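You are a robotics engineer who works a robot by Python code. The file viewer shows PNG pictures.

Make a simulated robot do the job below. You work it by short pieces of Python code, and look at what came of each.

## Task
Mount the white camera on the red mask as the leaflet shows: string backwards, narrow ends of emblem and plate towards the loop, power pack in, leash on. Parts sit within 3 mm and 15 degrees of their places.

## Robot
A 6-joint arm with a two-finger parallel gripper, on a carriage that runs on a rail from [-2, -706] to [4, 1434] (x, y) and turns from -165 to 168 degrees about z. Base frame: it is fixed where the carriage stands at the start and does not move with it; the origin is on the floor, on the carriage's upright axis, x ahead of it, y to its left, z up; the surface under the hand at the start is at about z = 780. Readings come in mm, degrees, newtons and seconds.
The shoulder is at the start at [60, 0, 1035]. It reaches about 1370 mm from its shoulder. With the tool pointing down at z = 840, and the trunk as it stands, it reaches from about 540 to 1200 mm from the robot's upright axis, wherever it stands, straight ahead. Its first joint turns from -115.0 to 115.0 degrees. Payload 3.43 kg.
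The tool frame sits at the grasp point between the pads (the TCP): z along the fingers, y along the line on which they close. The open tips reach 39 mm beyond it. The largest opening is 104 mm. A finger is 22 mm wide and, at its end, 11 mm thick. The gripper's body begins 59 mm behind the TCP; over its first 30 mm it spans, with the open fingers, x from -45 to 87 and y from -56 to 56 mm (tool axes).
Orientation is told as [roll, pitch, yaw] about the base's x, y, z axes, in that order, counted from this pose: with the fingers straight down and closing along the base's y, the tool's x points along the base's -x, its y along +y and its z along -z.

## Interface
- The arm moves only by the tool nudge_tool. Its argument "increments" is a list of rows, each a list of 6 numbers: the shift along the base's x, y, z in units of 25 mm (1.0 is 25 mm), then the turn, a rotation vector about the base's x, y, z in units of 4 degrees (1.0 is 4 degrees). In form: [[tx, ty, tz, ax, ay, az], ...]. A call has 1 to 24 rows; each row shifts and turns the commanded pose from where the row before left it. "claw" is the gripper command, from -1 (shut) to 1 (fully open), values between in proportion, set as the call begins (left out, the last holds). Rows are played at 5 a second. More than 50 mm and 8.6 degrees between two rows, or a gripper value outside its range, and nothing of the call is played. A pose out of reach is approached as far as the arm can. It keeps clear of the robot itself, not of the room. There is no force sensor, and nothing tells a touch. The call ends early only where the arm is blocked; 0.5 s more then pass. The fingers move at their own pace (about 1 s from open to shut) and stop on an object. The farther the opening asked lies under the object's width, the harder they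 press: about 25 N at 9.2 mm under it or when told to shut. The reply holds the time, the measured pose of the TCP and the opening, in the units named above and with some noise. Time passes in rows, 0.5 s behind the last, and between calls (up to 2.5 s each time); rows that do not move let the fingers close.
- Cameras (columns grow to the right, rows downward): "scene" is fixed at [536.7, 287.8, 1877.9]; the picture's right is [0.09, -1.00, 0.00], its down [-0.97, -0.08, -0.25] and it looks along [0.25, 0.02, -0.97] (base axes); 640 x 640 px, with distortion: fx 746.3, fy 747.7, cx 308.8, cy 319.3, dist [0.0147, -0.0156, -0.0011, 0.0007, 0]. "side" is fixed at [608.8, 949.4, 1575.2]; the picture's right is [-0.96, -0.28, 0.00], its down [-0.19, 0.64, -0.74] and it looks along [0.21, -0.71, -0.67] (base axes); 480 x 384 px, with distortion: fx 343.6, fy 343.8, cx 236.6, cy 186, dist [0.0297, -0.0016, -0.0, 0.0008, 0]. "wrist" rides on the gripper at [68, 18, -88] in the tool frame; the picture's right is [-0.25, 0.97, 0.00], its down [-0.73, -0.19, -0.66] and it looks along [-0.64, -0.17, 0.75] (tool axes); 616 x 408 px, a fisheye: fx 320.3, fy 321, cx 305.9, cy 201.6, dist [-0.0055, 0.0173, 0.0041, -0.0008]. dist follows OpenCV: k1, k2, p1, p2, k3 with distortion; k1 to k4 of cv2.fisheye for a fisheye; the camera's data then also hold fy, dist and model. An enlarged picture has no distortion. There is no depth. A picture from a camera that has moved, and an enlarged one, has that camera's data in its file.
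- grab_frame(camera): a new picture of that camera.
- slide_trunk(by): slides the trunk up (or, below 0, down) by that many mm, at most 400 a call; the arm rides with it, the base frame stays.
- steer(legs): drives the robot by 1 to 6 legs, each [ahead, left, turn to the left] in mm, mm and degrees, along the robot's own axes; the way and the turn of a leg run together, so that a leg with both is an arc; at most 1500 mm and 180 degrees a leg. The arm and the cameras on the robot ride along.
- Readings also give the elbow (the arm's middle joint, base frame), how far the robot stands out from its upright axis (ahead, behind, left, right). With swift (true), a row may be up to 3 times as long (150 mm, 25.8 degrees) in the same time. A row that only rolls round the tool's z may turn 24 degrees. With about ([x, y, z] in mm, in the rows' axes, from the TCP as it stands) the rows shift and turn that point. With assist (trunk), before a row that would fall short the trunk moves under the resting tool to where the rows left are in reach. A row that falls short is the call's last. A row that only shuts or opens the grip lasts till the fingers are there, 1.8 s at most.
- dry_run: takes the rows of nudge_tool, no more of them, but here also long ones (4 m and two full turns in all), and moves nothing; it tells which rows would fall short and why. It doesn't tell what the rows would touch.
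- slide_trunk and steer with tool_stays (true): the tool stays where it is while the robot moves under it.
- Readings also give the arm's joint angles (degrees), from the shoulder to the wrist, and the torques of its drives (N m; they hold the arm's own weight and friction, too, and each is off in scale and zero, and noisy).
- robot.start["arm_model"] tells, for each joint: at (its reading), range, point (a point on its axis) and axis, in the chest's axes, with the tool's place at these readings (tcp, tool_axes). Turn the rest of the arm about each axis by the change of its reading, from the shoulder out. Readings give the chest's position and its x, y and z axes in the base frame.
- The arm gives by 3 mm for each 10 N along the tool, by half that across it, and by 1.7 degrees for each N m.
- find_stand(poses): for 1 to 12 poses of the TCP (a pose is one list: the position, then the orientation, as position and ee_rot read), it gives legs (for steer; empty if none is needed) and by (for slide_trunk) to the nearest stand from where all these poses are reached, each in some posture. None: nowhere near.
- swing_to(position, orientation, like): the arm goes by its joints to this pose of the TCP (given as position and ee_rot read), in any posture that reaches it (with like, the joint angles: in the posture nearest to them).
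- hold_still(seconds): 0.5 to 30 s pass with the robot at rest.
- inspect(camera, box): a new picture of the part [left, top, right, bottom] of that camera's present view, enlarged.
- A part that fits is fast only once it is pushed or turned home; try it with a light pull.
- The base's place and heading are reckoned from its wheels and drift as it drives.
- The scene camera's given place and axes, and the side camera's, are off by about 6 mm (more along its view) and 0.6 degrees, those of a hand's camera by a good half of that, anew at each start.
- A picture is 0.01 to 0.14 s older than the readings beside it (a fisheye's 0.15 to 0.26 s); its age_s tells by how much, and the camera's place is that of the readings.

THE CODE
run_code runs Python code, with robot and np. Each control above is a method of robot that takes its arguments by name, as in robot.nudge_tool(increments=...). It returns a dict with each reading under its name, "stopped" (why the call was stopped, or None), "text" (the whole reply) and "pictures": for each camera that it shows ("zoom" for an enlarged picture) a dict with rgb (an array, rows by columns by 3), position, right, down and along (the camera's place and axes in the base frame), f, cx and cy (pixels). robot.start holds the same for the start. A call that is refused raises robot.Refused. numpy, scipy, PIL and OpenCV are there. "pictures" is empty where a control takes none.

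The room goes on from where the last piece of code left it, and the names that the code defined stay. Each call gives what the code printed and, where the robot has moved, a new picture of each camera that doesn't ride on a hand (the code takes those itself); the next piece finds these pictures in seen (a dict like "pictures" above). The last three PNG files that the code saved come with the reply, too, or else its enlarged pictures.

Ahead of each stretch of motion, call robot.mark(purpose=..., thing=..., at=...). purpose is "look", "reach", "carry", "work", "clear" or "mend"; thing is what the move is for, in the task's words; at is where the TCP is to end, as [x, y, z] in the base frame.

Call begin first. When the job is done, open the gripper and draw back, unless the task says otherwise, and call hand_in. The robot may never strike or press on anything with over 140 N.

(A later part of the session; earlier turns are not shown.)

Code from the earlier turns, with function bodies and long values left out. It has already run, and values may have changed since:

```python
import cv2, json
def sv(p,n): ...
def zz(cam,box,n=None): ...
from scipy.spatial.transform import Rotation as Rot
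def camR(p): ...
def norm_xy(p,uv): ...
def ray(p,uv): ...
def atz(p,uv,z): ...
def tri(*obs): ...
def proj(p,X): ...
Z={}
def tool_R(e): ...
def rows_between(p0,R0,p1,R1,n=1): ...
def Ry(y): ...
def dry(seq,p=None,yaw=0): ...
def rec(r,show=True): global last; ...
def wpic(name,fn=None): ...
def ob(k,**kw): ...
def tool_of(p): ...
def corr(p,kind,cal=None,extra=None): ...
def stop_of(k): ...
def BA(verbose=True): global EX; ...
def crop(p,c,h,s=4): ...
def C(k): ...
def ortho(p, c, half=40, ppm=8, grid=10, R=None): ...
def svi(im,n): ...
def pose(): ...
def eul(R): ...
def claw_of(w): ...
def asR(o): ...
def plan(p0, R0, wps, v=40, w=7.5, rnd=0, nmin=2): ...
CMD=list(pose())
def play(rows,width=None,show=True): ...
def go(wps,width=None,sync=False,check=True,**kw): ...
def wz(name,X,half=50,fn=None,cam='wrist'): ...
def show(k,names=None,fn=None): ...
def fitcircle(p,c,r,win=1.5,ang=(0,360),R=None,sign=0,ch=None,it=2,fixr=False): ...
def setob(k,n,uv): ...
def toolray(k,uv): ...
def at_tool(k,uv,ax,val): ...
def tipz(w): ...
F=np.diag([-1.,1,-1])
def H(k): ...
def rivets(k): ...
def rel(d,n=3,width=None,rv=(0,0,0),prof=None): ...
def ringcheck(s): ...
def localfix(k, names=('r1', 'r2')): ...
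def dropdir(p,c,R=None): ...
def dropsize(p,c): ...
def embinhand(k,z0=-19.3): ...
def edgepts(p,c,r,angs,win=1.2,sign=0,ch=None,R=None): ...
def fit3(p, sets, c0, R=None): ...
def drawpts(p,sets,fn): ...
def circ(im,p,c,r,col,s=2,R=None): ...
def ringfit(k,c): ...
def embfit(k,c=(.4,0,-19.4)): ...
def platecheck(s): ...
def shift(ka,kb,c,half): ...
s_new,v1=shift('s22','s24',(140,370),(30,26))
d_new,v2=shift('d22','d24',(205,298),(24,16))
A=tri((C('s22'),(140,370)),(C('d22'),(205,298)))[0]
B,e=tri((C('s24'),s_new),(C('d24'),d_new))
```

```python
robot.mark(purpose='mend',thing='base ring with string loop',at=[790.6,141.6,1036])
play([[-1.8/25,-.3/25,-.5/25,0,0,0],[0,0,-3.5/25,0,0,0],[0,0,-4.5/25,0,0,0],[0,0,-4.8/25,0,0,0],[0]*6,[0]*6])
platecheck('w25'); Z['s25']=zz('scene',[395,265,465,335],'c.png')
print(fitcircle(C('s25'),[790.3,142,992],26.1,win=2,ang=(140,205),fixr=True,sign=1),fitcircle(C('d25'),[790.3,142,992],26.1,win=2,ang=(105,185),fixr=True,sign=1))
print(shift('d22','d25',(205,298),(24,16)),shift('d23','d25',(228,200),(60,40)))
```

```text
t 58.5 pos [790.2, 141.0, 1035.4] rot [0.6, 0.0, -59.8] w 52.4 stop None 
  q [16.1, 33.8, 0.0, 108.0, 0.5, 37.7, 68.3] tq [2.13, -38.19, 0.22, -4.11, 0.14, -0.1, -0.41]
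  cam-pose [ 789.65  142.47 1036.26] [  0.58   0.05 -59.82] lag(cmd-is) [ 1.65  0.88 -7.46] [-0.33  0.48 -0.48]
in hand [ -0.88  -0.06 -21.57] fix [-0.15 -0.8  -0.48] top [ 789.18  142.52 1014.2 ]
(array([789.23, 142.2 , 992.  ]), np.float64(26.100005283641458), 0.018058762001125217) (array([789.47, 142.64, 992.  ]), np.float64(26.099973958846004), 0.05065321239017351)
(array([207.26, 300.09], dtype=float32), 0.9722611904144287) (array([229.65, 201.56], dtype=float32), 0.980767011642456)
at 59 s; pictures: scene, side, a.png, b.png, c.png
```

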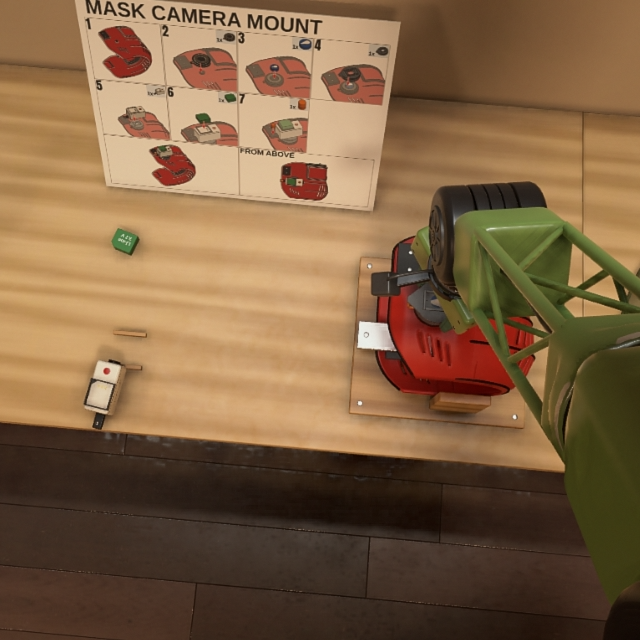

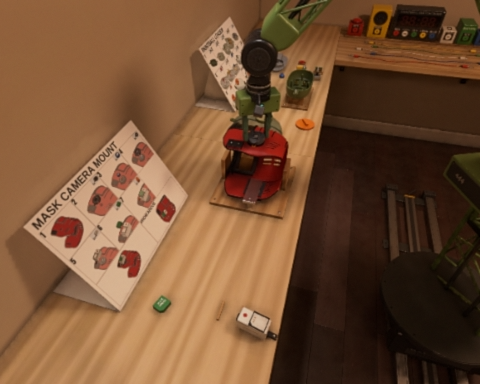

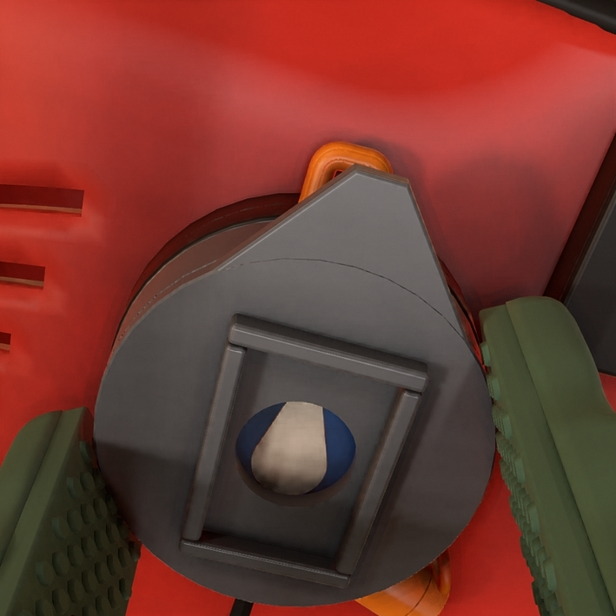

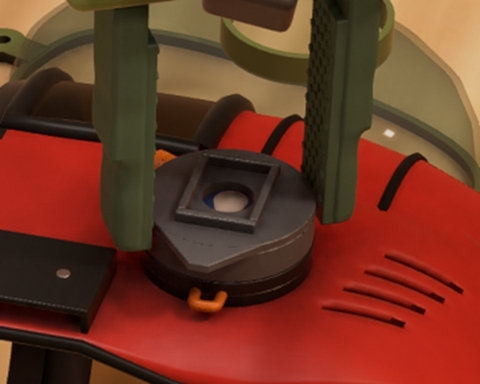

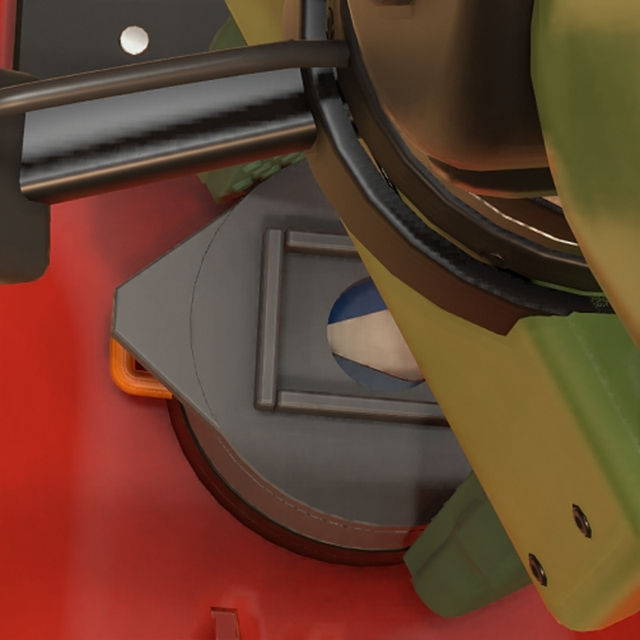

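```python
play([[0,0,4.5/25,0,0,0],[0,0,3.7/25,0,0,0],[0,0,1.6/25,0,0,0],[0]*6])
platecheck('w26'); print(shift('d25','d26',(207,300),(24,16)),shift('d25','d26',(228,200),(60,40)))
```

```text
t 59.5 pos [790.3, 140.8, 1038.8] rot [0.7, 0.0, -59.9] w 52.4 stop None 
  q [16.1, 33.5, 0.0, 108.1, 0.4, 37.7, 68.4] tq [1.63, -52.33, 0.38, -9.07, 0.27, 0.53, -0.43]
  cam-pose [ 789.87  142.23 1038.85] [  0.6   -0.11 -59.92] lag(cmd-is) [ 1.43  1.12 -0.25] [-0.2   0.57 -0.38]
in hand [ -0.88  -0.06 -21.53] fix [ 0.04 -0.52 -0.04] top [ 788.6   142.71 1017.36]
(array([209.41, 292.45], dtype=float32), 0.9609377384185791) (array([230.55, 192.09], dtype=float32), 0.9880681037902832)
at 60 s; pictures: scene, side, a.png, b.png
```

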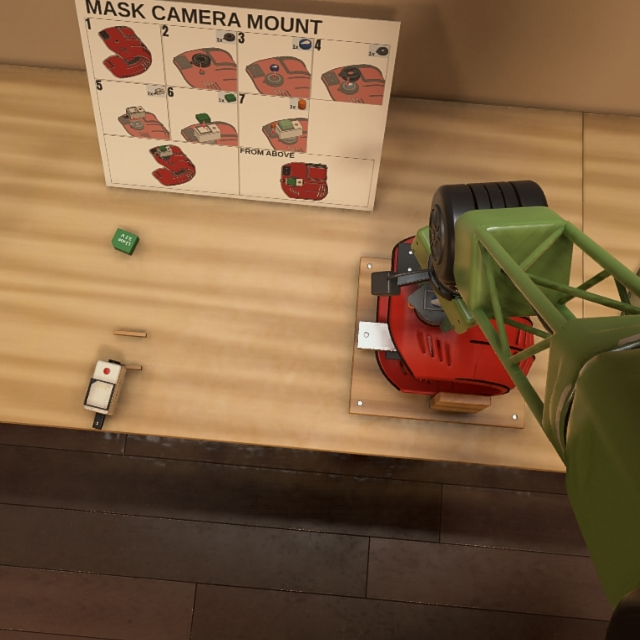

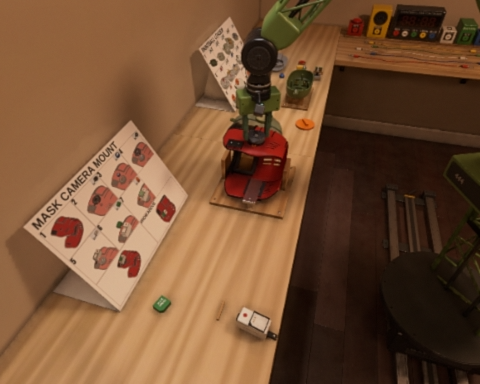

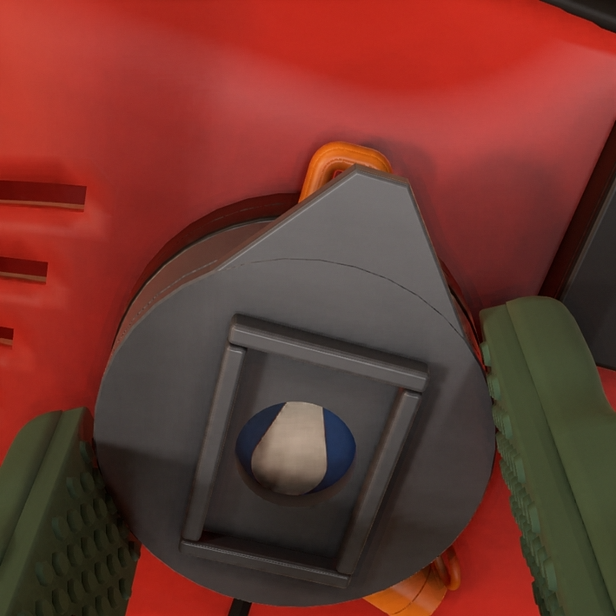

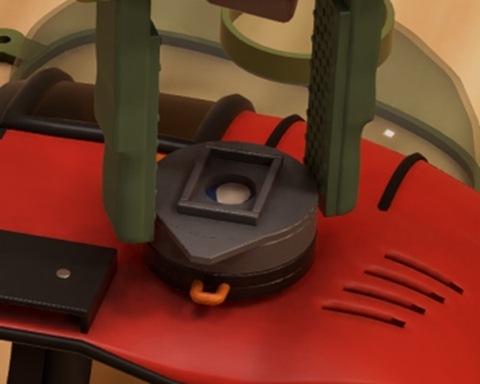

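```python
robot.mark(purpose='mend',thing='base ring with string loop',at=[790.6,141.6,1036])
play([[1.3/25,-.25/25,0,0,0,0],[0,0,-3.5/25,0,0,0],[0,0,-4.5/25,0,0,0],[0,0,-4.5/25,0,0,0],[0,0,-4/25,0,0,0]]+[[0]*6]*6)
platecheck('w27'); print(shift('d22','d27',(205,298),(24,16)),shift('d23','d27',(228,200),(60,40)))
```

```text
t 62.4 pos [789.9, 141.1, 1030.4] rot [0.5, 0.1, -59.9] w 52.4 stop None 
  q [16.1, 34.2, 0.0, 108.1, 0.3, 37.4, 68.4] tq [1.67, -35.97, 0.34, -3.11, 0.15, -0.35, -0.34]
  cam-pose [ 789.98  141.48 1030.93] [  0.35  -0.03 -59.84] lag(cmd-is) [ 2.62  1.62 -8.83] [-0.15  0.32 -0.46]
in hand [ -0.14  -0.85 -22.41] fix [ 0.15  0.04 -0.19] top [ 789.45  141.27 1008.32]
(array([205.16, 298.22], dtype=float32), 0.9628284573554993) (array([228.4 , 199.85], dtype=float32), 0.9893737435340881)
at 62 s; pictures: scene, side, a.png, b.png
```

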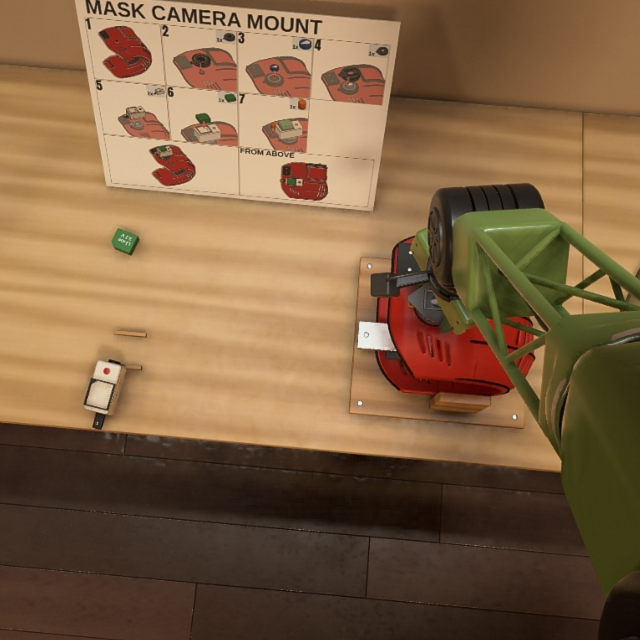

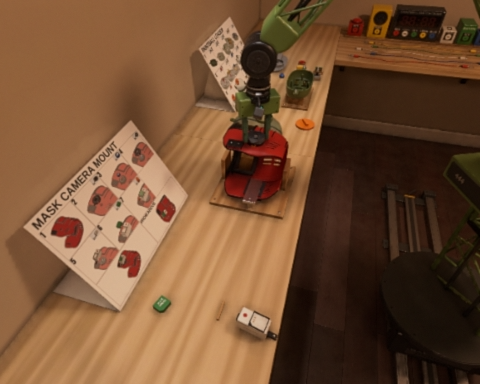

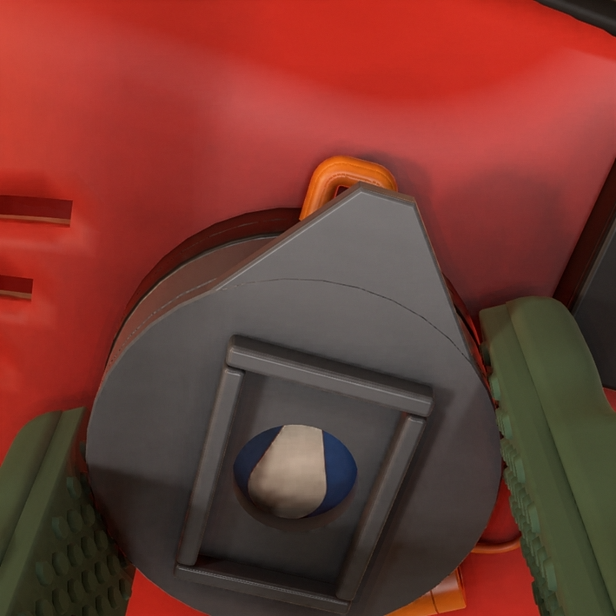

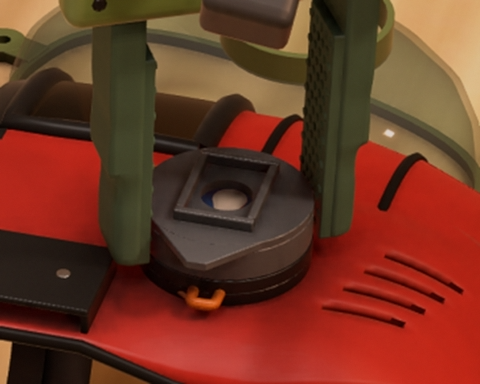

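```python
def sidecheck(name,ref='d27',c=(205,298),h=(24,16)):
    Z[name]=zz('side',[232,115,282,155]); return shift(ref,name,c,h)[0]-c
play([[0,0,4/25,0,0,0],[0,0,3.3/25,0,0,0],[0]*6]); print('loop shift px',sidecheck('d28'))
for i in range(3):
    play([[0,0,1.2/25,0,0,0],[0]*6]); s=sidecheck('d29'); print('loop shift px',s)
    if s[1]<-1.2 or last['joint torques'][1]<-56: break
sv(Z['d29'],'a.png')
```

```text
t 63.1 pos [789.8, 141.1, 1030.5] rot [0.4, 0.2, -59.9] w 52.4 stop None 
  q [16.1, 34.1, 0.0, 108.1, 0.4, 37.4, 68.4] tq [2.13, -48.17, 0.72, -8.54, 0.23, -0.34, -0.4]
  cam-pose [ 789.91  141.5  1030.99] [  0.32   0.   -59.84] lag(cmd-is) [ 2.69  1.6  -1.59] [-0.16  0.27 -0.46]
loop shift px [0.11 0.02]
t 63.6 pos [789.8, 141.1, 1030.5] rot [0.4, 0.2, -59.9] w 52.4 stop None 
  q [16.1, 34.1, 0.0, 108.1, 0.4, 37.4, 68.4] tq [2.36, -49.94, 1.88, -9.65, 0.06, -0.07, -0.45]
  cam-pose [ 789.91  141.51 1030.99] [  0.32   0.01 -59.83] lag(cmd-is) [ 2.69  1.59 -0.39] [-0.16  0.27 -0.47]
loop shift px [0.12 0.01]
t 64.1 pos [789.8, 141.1, 1030.5] rot [0.4, 0.2, -59.9] w 52.4 stop None 
  q [16.1, 34.1, 0.0, 108.1, 0.4, 37.4, 68.4] tq [2.38, -53.43, 0.83, -10.31, 0.18, -0.03, -0.39]
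  cam-pose [ 789.89  141.51 1030.98] [  0.31   0.02 -59.84] lag(cmd-is) [2.71 1.59 0.82] [-0.17  0.26 -0.46]
loop shift px [0.11 0.01]
t 64.6 pos [789.8, 141.1, 1030.5] rot [0.4, 0.2, -59.9] w 52.4 stop None 
  q [16.1, 34.1, 0.0, 108.1, 0.4, 37.4, 68.4] tq [1.51, -56.33, -0.47, -12.24, 0.13, -0.24, -0.25]
  cam-pose [ 789.97  141.51 1030.97] [  0.3    0.03 -59.83] lag(cmd-is) [2.63 1.59 2.03] [-0.17  0.24 -0.47]
loop shift px [0.11 0.  ]
at 65 s; pictures: scene, side, a.png
```

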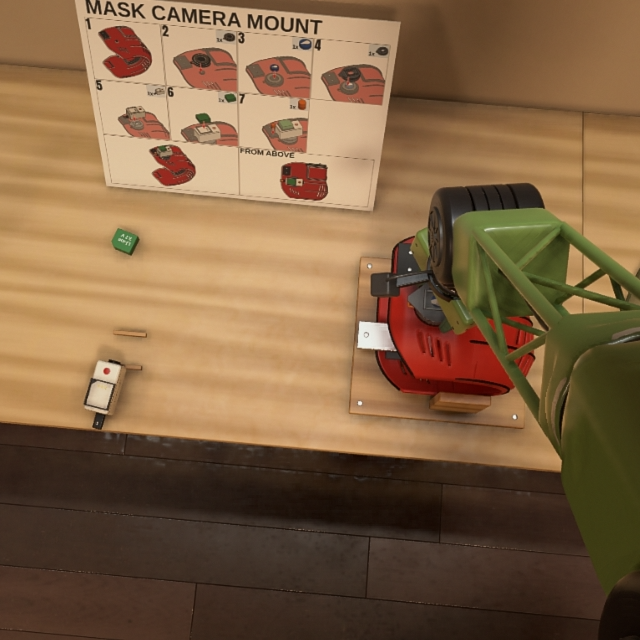

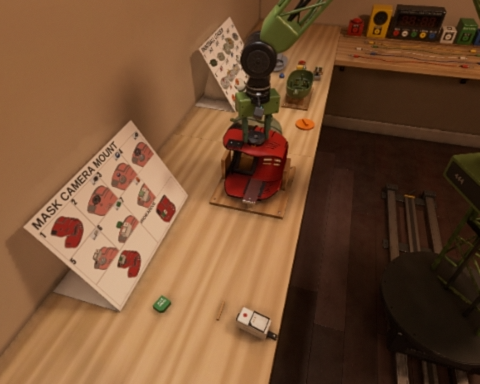

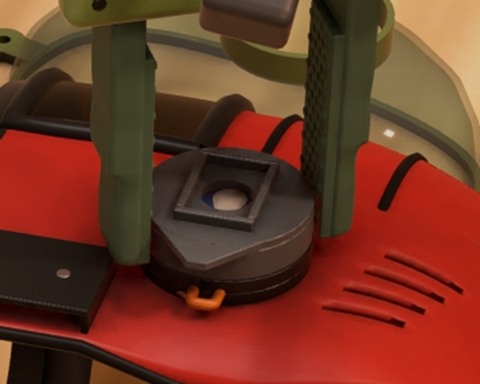

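```python
Z['w29_pl']=zz('wrist',[215,25,395,205])
for k in ['w23_pl','w24_pl','w25_pl','w26_pl']:
    print(k,'loop',shift('w23_pl',k,(335,152),(34,12))[0],'tip',shift('w23_pl',k,(385,190),(40,14))[0],'frame',shift('w23_pl',k,(245,335),(30,30))[0],'drop',shift('w23_pl',k,(290,450),(42,30))[0],'rim',shift('w23_pl',k,(200,235),(30,20))[0])
print('w27->29 loop',shift('w27_pl','w29_pl',(345,168),(34,12))[0],'tip',shift('w27_pl','w29_pl',(388,210),(40,14))[0],'drop',shift('w27_pl','w29_pl',(288,473),(42,30))[0])
ims=[cv2.resize(Z[k]['rgb'][120:330,110:490],None,fx=1.2,fy=1.2,interpolation=cv2.INTER_CUBIC) for k in ['w23_pl','w24_pl','w25_pl','w26_pl']]
svi(np.vstack([np.hstack(ims[:2]),np.hstack(ims[2:])]),'a.png')
ims=[cv2.resize(Z[k]['rgb'][190:330,130:330],None,fx=2.2,fy=2.2,interpolation=cv2.INTER_CUBIC) for k in ['d23','d24','d25','d29']]
svi(np.vstack([np.hstack(ims[:2]),np.hstack(ims[2:])]),'b.png')
```

```text
w23_pl loop [335.   151.97] tip [385.01 190.02] frame [245. 335.] drop [290. 450.] rim [200. 235.]
w24_pl loop [337.12 150.92] tip [385.1  190.31] frame [244.8  335.22] drop [291.72 449.44] rim [202.14 234.08]
w25_pl loop [336.9  151.25] tip [385.74 190.98] frame [245.44 335.86] drop [291.8 449.9] rim [200.64 234.81]
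w26_pl loop [336.91 151.19] tip [385.92 190.91] frame [245.5  335.93] drop [291.82 449.95] rim [200.85 234.92]
w27->29 loop [345.07 167.89] tip [388.05 209.93] drop [287.95 472.94]
at 65 s; pictures: a.png, b.png
```

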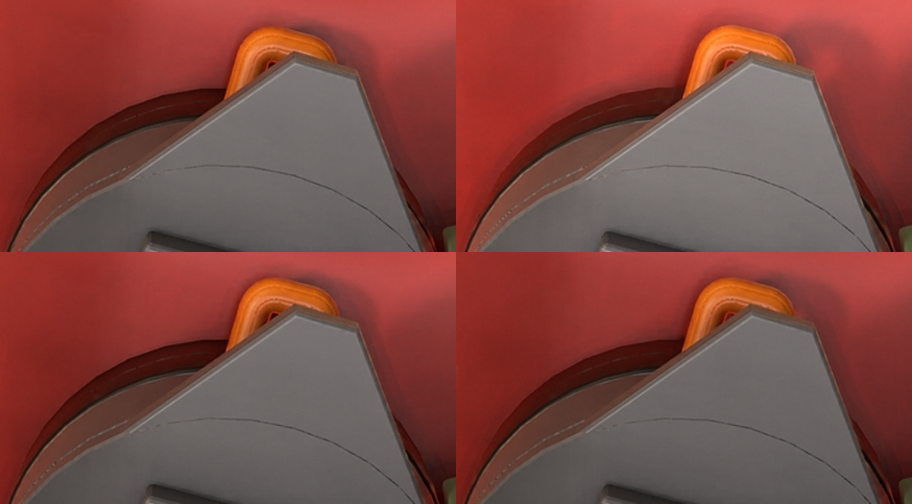

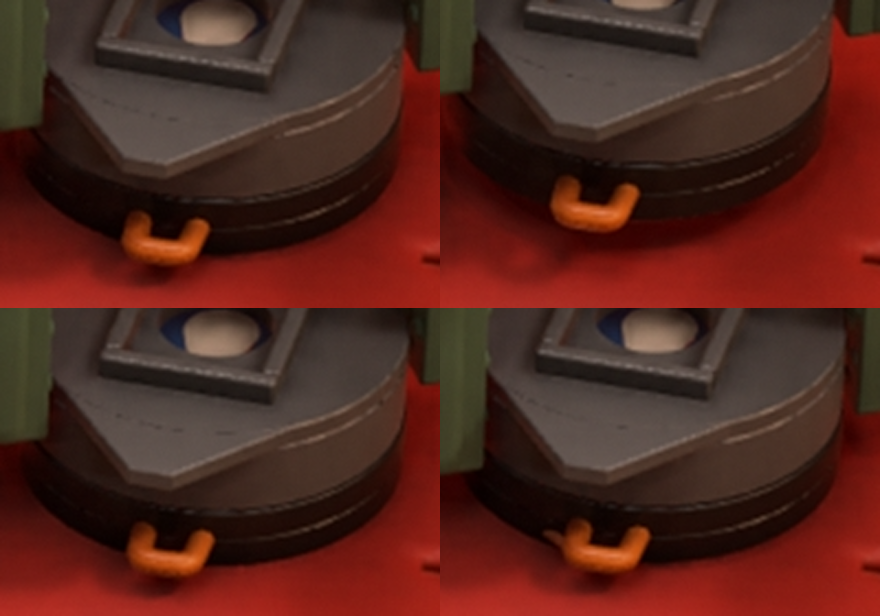

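```python
robot.mark(purpose='clear',thing='plate',at=[793,143,1075])
play([[0]*6,[0,0,8/25,0,0,0],[0,0,18/25,0,0,0],[0,0,16/25,0,0,0]],width=58)
wpic('w30','a.png'); Z['w30_st']=zz('wrist',[240,10,430,200],'b.png'); Z['d30']=zz('side',[228,118,278,158],'c.png'); Z['w30_riv']=zz('wrist',[360,0,500,130])
print(shift('d22','d27',(205,298),(24,16)))
```

```text
t 66.1 pos [792.3, 141.8, 1075.6] rot [0.4, 0.2, -59.9] w 58.4 stop None 
  q [16.1, 31.6, 0.0, 106.1, 0.4, 42.0, 68.4] tq [1.63, -51.63, 0.46, -11.29, 0.14, -0.08, -0.49]
  cam-pose [ 792.22  141.69 1075.51] [  0.33  -0.01 -59.85] lag(cmd-is) [ 0.38  1.41 -0.51] [-0.16  0.29 -0.45]
(array([205.16, 298.22], dtype=float32), 0.9628284573554993)
at 66 s; pictures: scene, side, a.png, b.png, c.png
```

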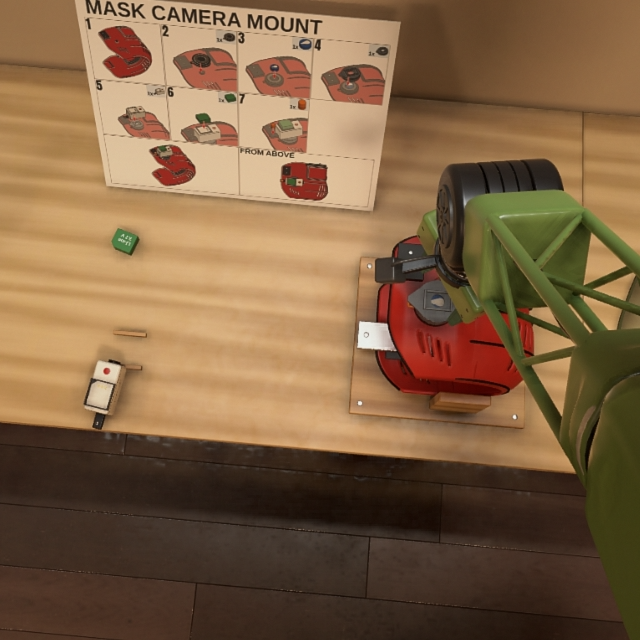

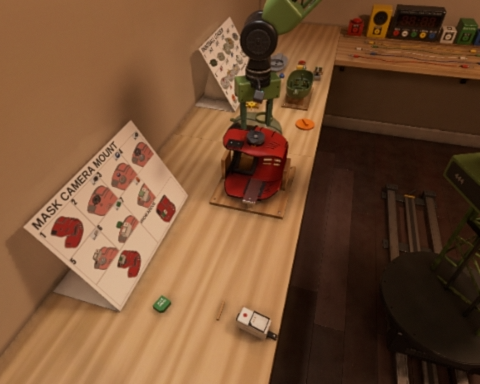

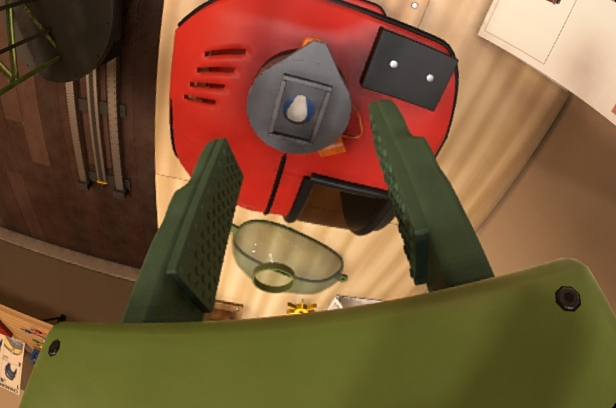

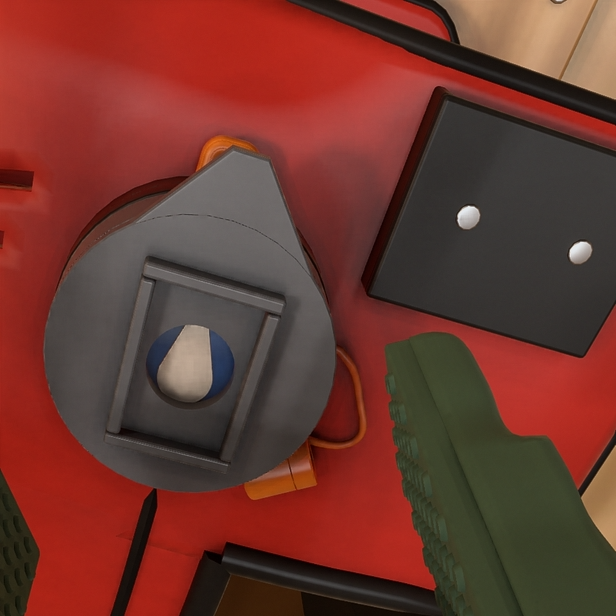

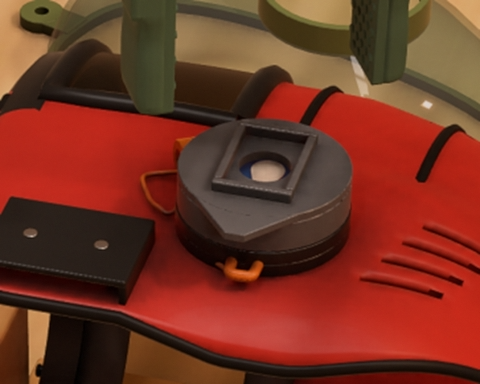

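```python
Z['w30_cap']=zz('wrist',[305,100,375,170],'a.png'); Z['s30']=zz('scene',[415,265,480,330],'b.png')
fx=localfix('w30_riv'); print(fx); EX['w30']=np.r_[fx,0,0,0]
svi(ortho(C('w30_cap'),[815,125,998],half=25,ppm=12.8,grid=5),'c.png')
# size of the cap from the earlier views
im=ortho(C('s20_mask'),[815,117,998],half=16,ppm=10,grid=5); im2=ortho(C('w7_cap'),[857,128,998],half=16,ppm=10,grid=5); svi(np.hstack([im,im2]),'d.png')
```

```text
[-0.73  0.06 -0.17]
at 66 s; pictures: b.png, c.png, d.png
```

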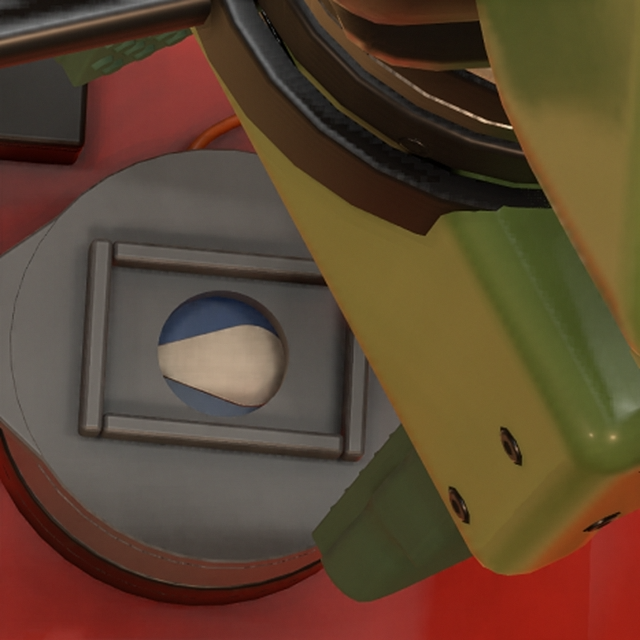

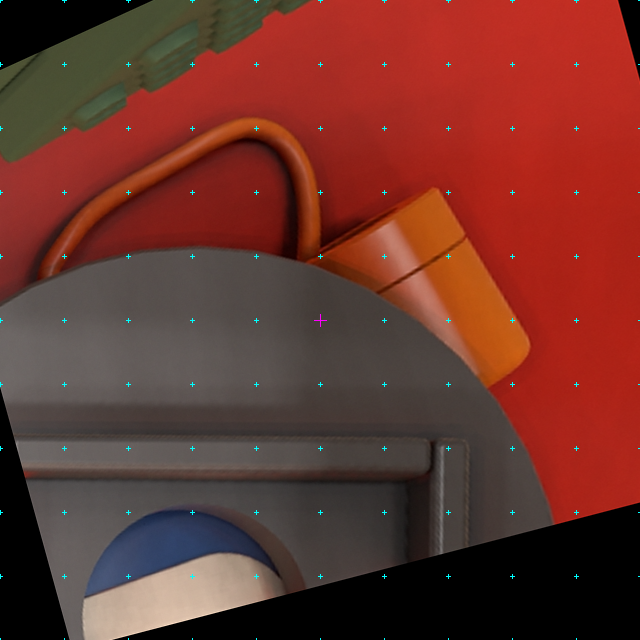

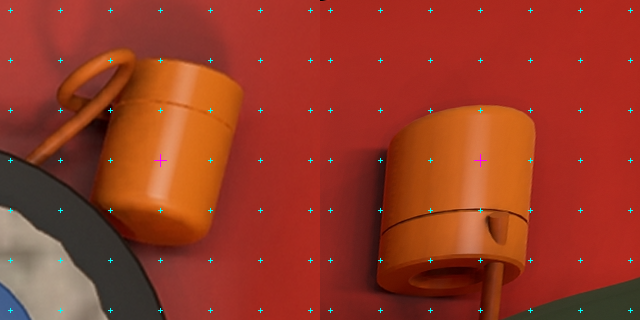

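```python
robot.mark(purpose='mend',thing='leash cap',at=[818.8,111.8,1018.3])
go([([815,117,1062],-59.5),([820,113.2,1040],-59.5)],width=27,v=16,rnd=.5)
wpic('w31','a.png'); wz('w31_cap',[815,119,998],55,'b.png'); Z['w31_pl']=zz('wrist',[215,0,395,150])
svi(ortho(C('w31_cap'),[815,120,998.5],half=20,ppm=16,grid=5),'c.png')
```

```text
6 rows
t 67.8 pos [819.1, 110.5, 1040.1] rot [0.3, 0.1, -59.1] w 27.3 stop None 
  q [18.7, 35.0, 0.0, 104.4, 0.4, 40.3, 65.3] tq [1.53, -53.22, 0.61, -10.74, 0.02, -0.18, -0.37]
  cam-pose [ 817.52  111.73 1039.53] [  0.26   0.16 -59.33] lag(cmd-is) [2.48 1.47 0.47] [-0.27  0.14 -0.17]
at 68 s; pictures: scene, side, a.png, b.png, c.png
```

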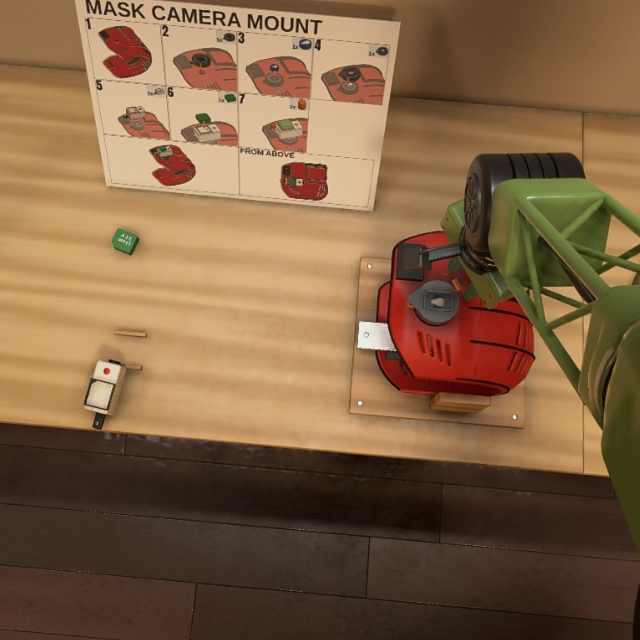

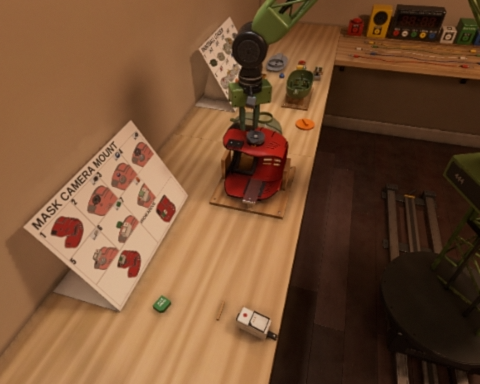

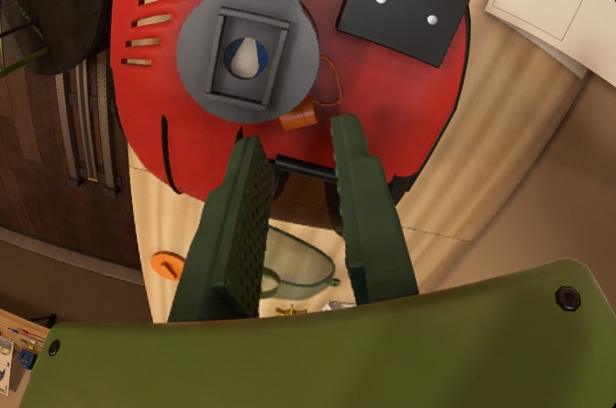

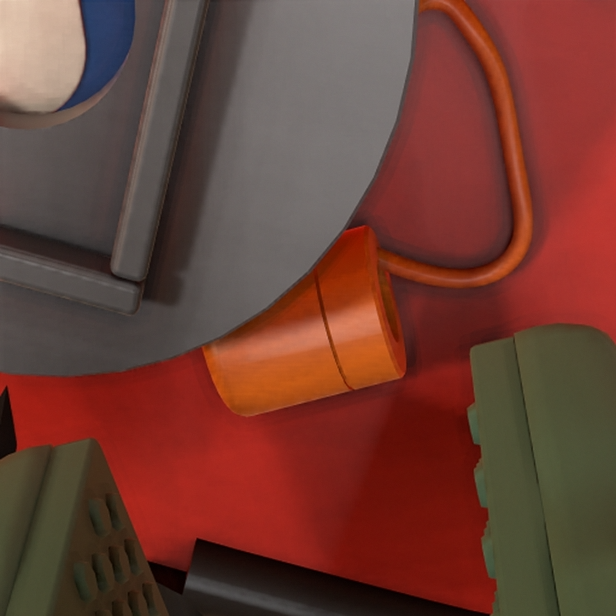

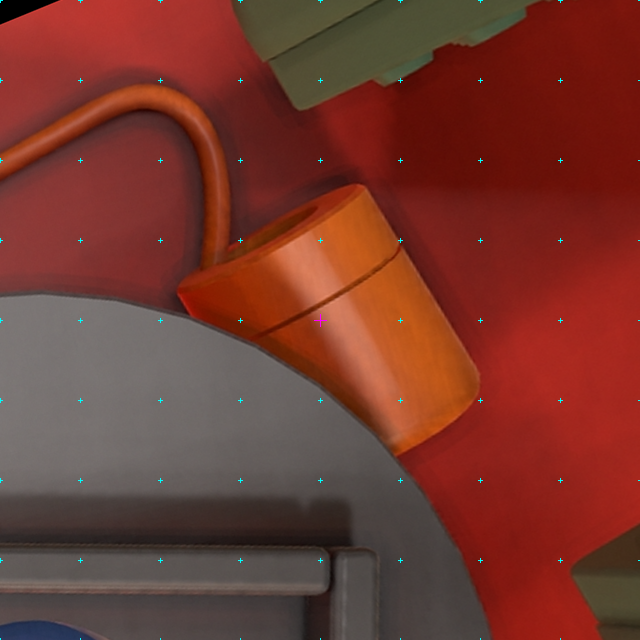

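```python
d=0.6*np.array([.859,.512,0])-0.7*np.array([.512,-.859,0])+[0,0,-21.0]
rel(d,prof=[.8,1,.8,.4])
wz('w32_cap',[815,119,998],65,'a.png')
print(tool_of(Z['w32_cap'])[0])
svi(ortho(H('w32_cap'),[0,0,-20],half=20,ppm=16,grid=5),'b.png')
```

```text
t 68.8 pos [817.6, 113.4, 1019.8] rot [0.3, 0.1, -59.1] w 27.3 stop None 
  q [18.6, 36.2, 0.0, 105.2, 0.5, 38.4, 65.3] tq [1.52, -54.39, 1.09, -10.27, 0.05, -0.09, -0.39]
  cam-pose [ 818.66  111.41 1019.5 ] [  0.37  -0.01 -59.28] lag(cmd-is) [ 1.49  2.7  -0.5 ] [-0.18  0.33 -0.22]
[ 818.66  111.41 1019.5 ]
at 69 s; pictures: scene, side, a.png, b.png
```

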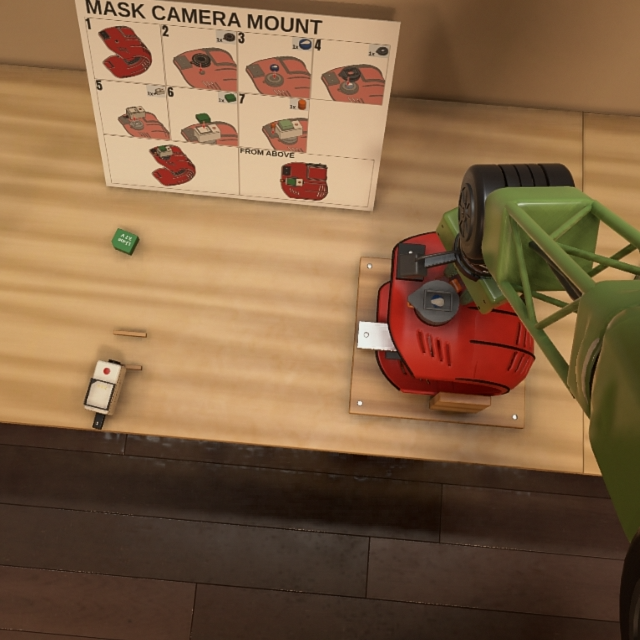

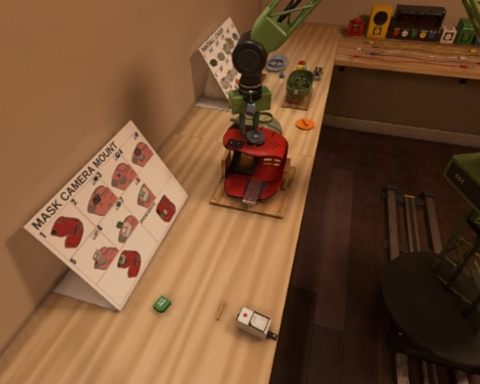

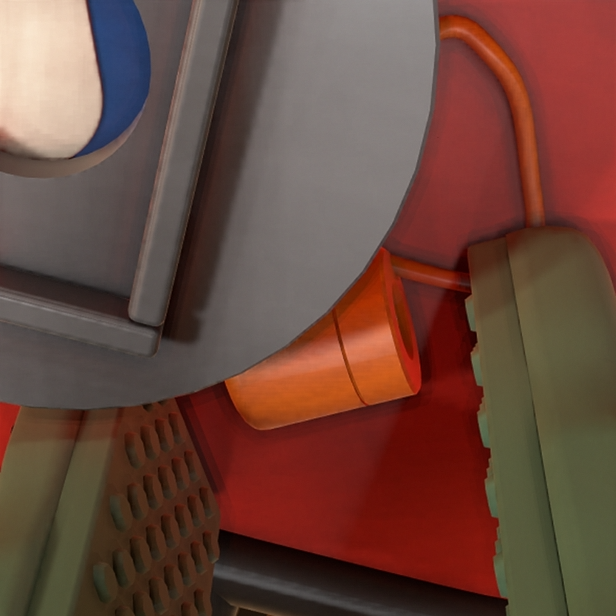

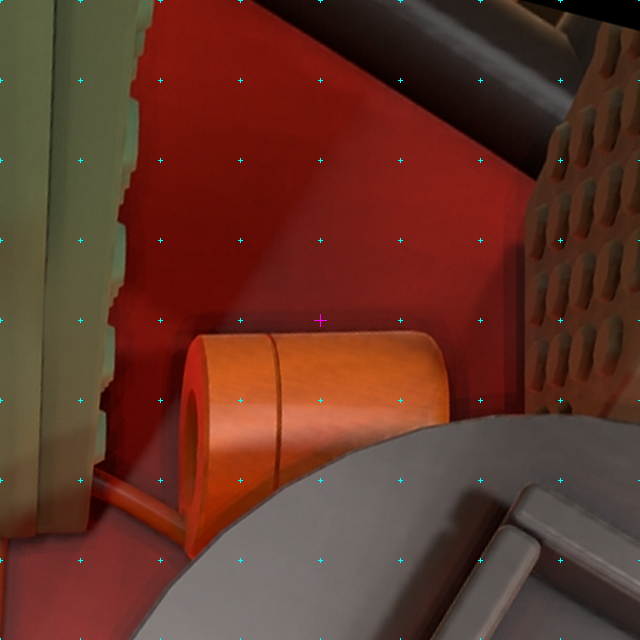

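```python
play([[0]*6],width=0)
wz('w33_cap',[815,119,998],65,'a.png')
svi(ortho(H('w33_cap'),[0,0,-20.5],half=20,ppm=16,grid=5),'b.png')
def hand_pose(tilt,az,roll=0):
    pass
Rh=Rot.from_euler('x',-90,degrees=True).as_matrix()@Ry(90); print(Rh,eul(Rh))
def dry2(wps):
    p,R=CMD; rows=[]
    for q,o in wps:
        o=asR(o); rows.append([float(x) for x in np.r_[(np.array(q)-p)/25,Rot.from_matrix(o@R.T).as_rotvec(degrees=True)/4]]); p,R=np.array(q,float),o
    return robot.dry_run(increments=rows)['text']
print(dry2([([853,128,1020],0),([845,116,1040],90),([845,116,1016],90),([830,140,1060],90),([790,159,1045],Rh),([790,159,1028],Rh),([842,187,1020],Rh)]))
```

```text
t 69.6 pos [817.6, 113.3, 1019.8] rot [0.3, 0.1, -59.1] w 14.9 stop None 
  q [18.6, 36.2, 0.0, 105.2, 0.5, 38.4, 65.3] tq [2.19, -54.59, 0.24, -10.12, 0.11, -0.16, -0.36]
  cam-pose [ 818.65  111.41 1019.39] [  0.37  -0.01 -59.28] lag(cmd-is) [ 1.5   2.7  -0.39] [-0.18  0.32 -0.22]
solution.py:74: UserWarning: Gimbal lock detected. Setting third angle to zero since it is not possible to uniquely determine all angles.
[[-0. -1.  0.]
 [-0.  0. -1.]
 [ 1. -0. -0.]] [-90.  90.   0.]
every row is in reach
at 71 s; pictures: scene, side, a.png, b.png
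```

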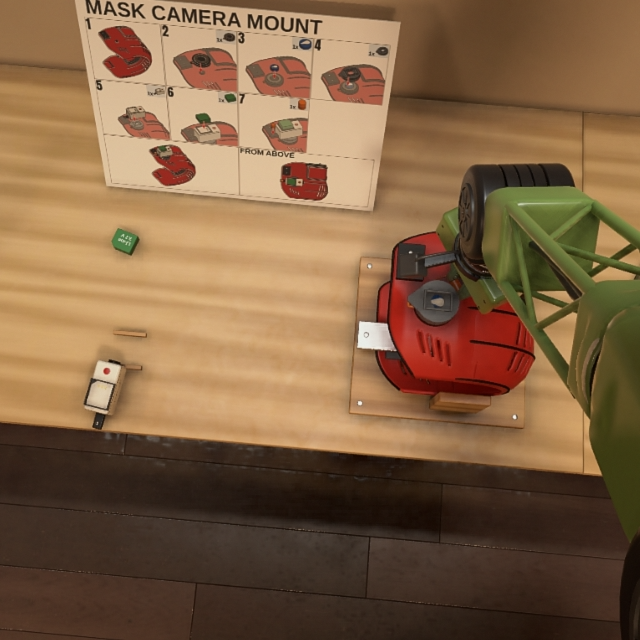

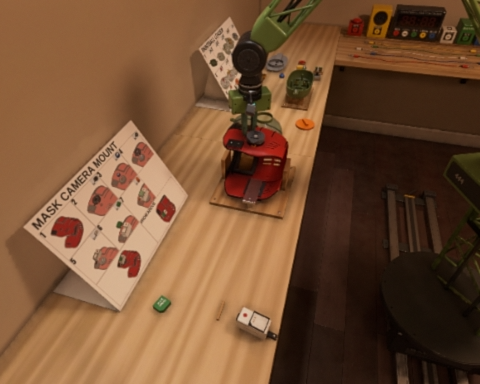

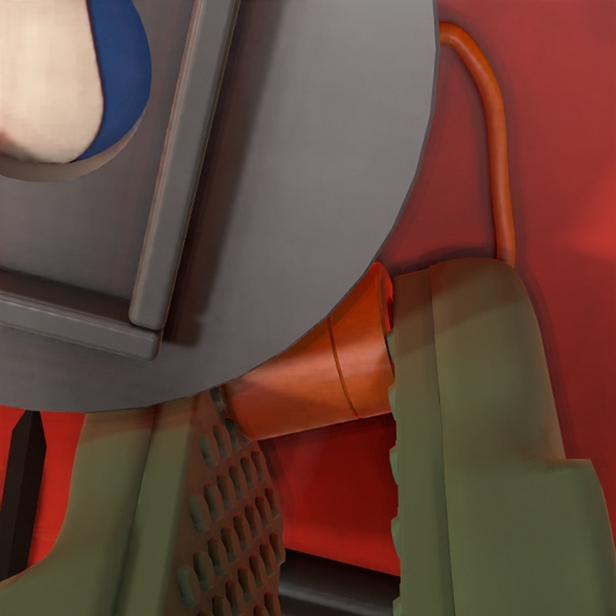

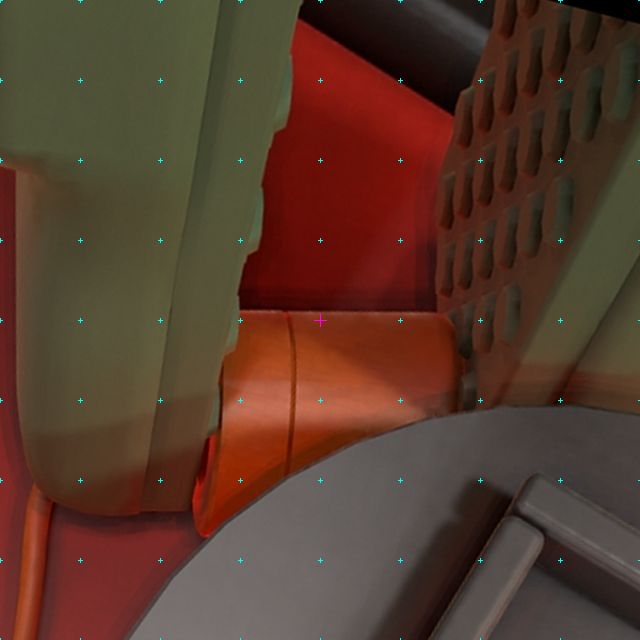

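```python
robot.mark(purpose='mend',thing='leash cap',at=[851.5,128,1018.7])
go([([826,114,1026],-52),([849,127,1027],-8),([853,129.5,1018.2],0)],v=9,w=8,rnd=.7)
wpic('w34','a.png'); wz('w34_cap',[845,128,998],75,'b.png'); Z['d34']=zz('side',[218,118,268,158],'c.png')
```

```text
9 rows
t 72.7 pos [851.1, 129.0, 1018.9] rot [0.4, 0.4, 0.1] w 14.9 stop None 
  q [17.8, 38.4, 0.0, 100.0, 0.5, 41.9, 6.7] tq [2.63, -54.58, 0.57, -10.6, -0.08, -0.52, -0.32]
  cam-pose [ 851.54  129.03 1020.09] [0.34 0.25 0.09] lag(cmd-is) [ 1.46  0.47 -1.89] [-0.34 -0.25 -0.08]
at 73 s; pictures: scene, side, a.png, b.png, c.png
```

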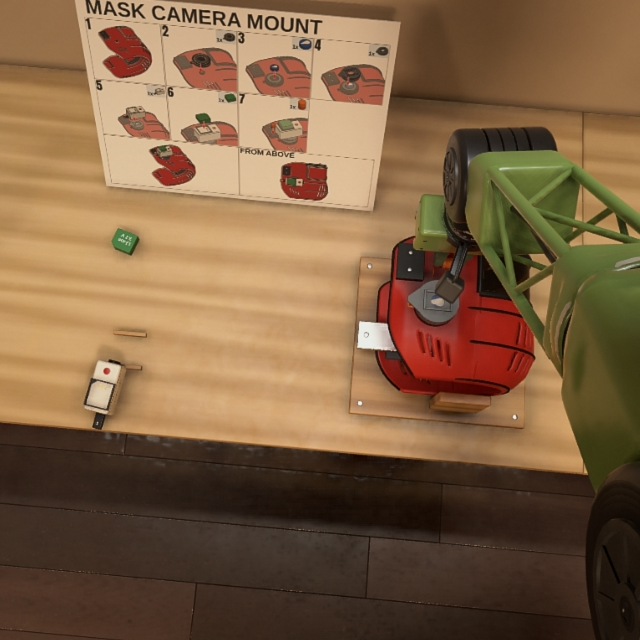

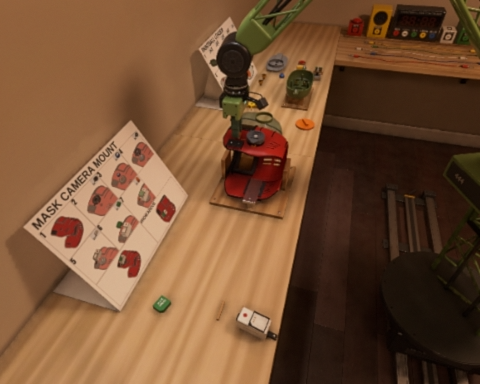

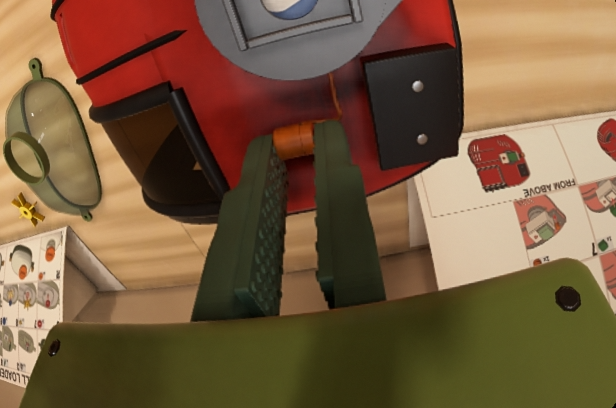

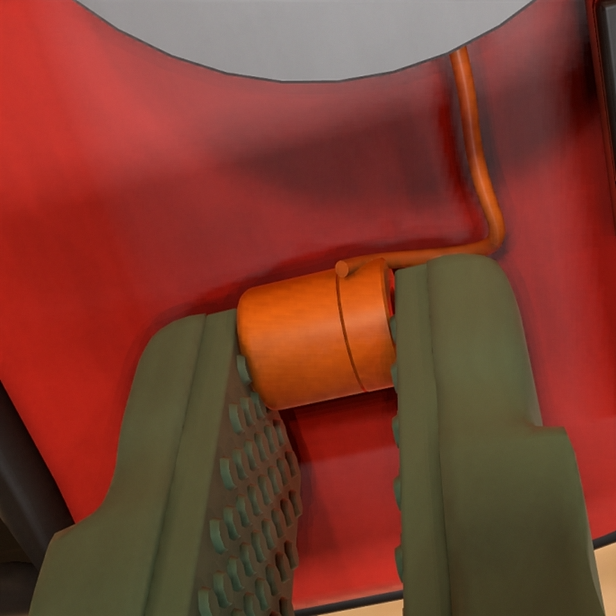

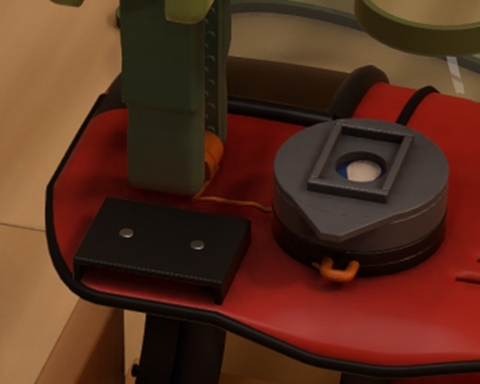

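```python
robot.mark(purpose='mend',thing='leash cap',at=[844.8,116.8,1016])
rows,_,_=plan(CMD[0],CMD[1],[([852,128,1037],8),([846,118,1037],90)],v=14,w=8.3,rnd=.3)
play([[0]*6]+rows,width=27)
wpic('w35','a.png'); wz('w35_cap',[845,128,998],65,'b.png'); Z['d35']=zz('side',[218,118,268,158])
svi(ortho(C('w35_cap'),[845,128,998],half=20,ppm=16,grid=5),'c.png')
```

```text
t 76.8 pos [845.1, 116.0, 1037.9] rot [0.4, 0.2, 90.5] w 27.1 stop None 
  q [18.4, 36.9, 0.0, 100.5, -0.3, 43.1, -83.7] tq [2.42, -55.62, 0.74, -11.72, -0.02, -0.17, -0.34]
  cam-pose [ 845.2   116.38 1037.94] [ 0.49  0.17 90.47] lag(cmd-is) [ 0.8   1.62 -0.94] [ 0.17 -0.49 -0.47]
at 77 s; pictures: scene, side, a.png, b.png, c.png
```

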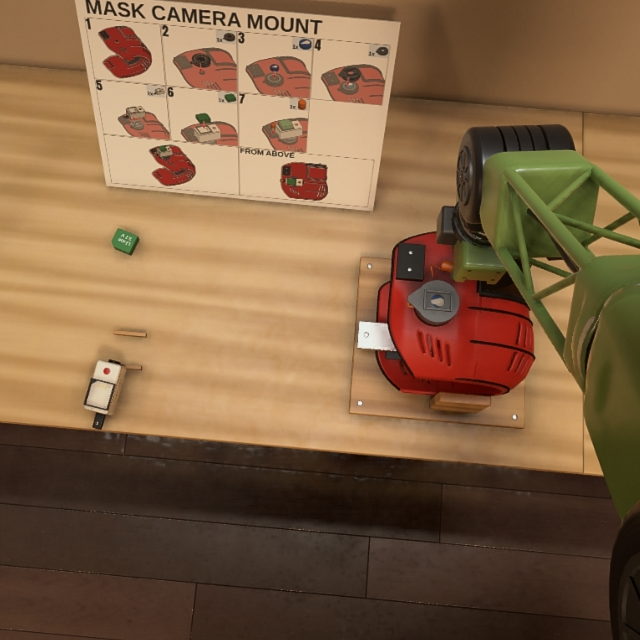

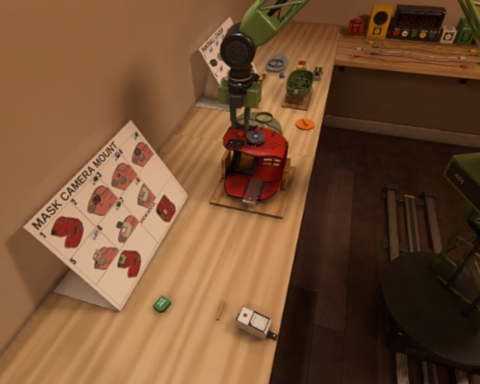

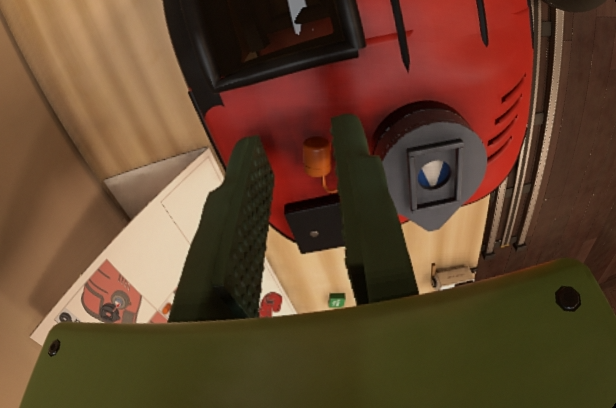

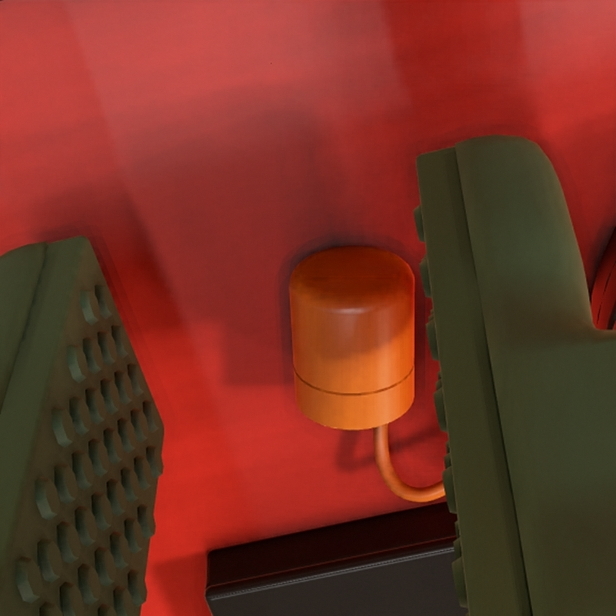

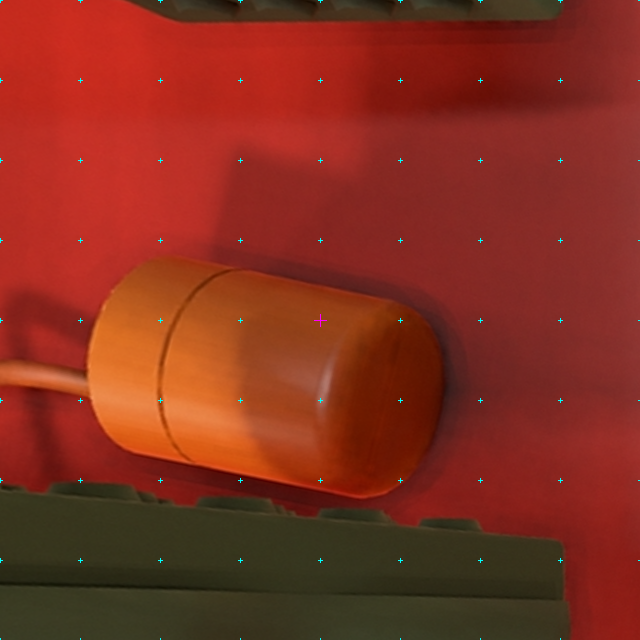

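```python
wz('w36_cap',[845,128,998],65); Z['s36']=zz('scene',[420,240,475,295],'c.png')
svi(ortho(C('w36_cap'),[840,130,998],half=20,ppm=16,grid=5),'a.png'); svi(ortho(C('s36'),[840,130,998],half=20,ppm=16,grid=5),'b.png')
```

```text
at 77 s; pictures: c.png, a.png, b.png
```

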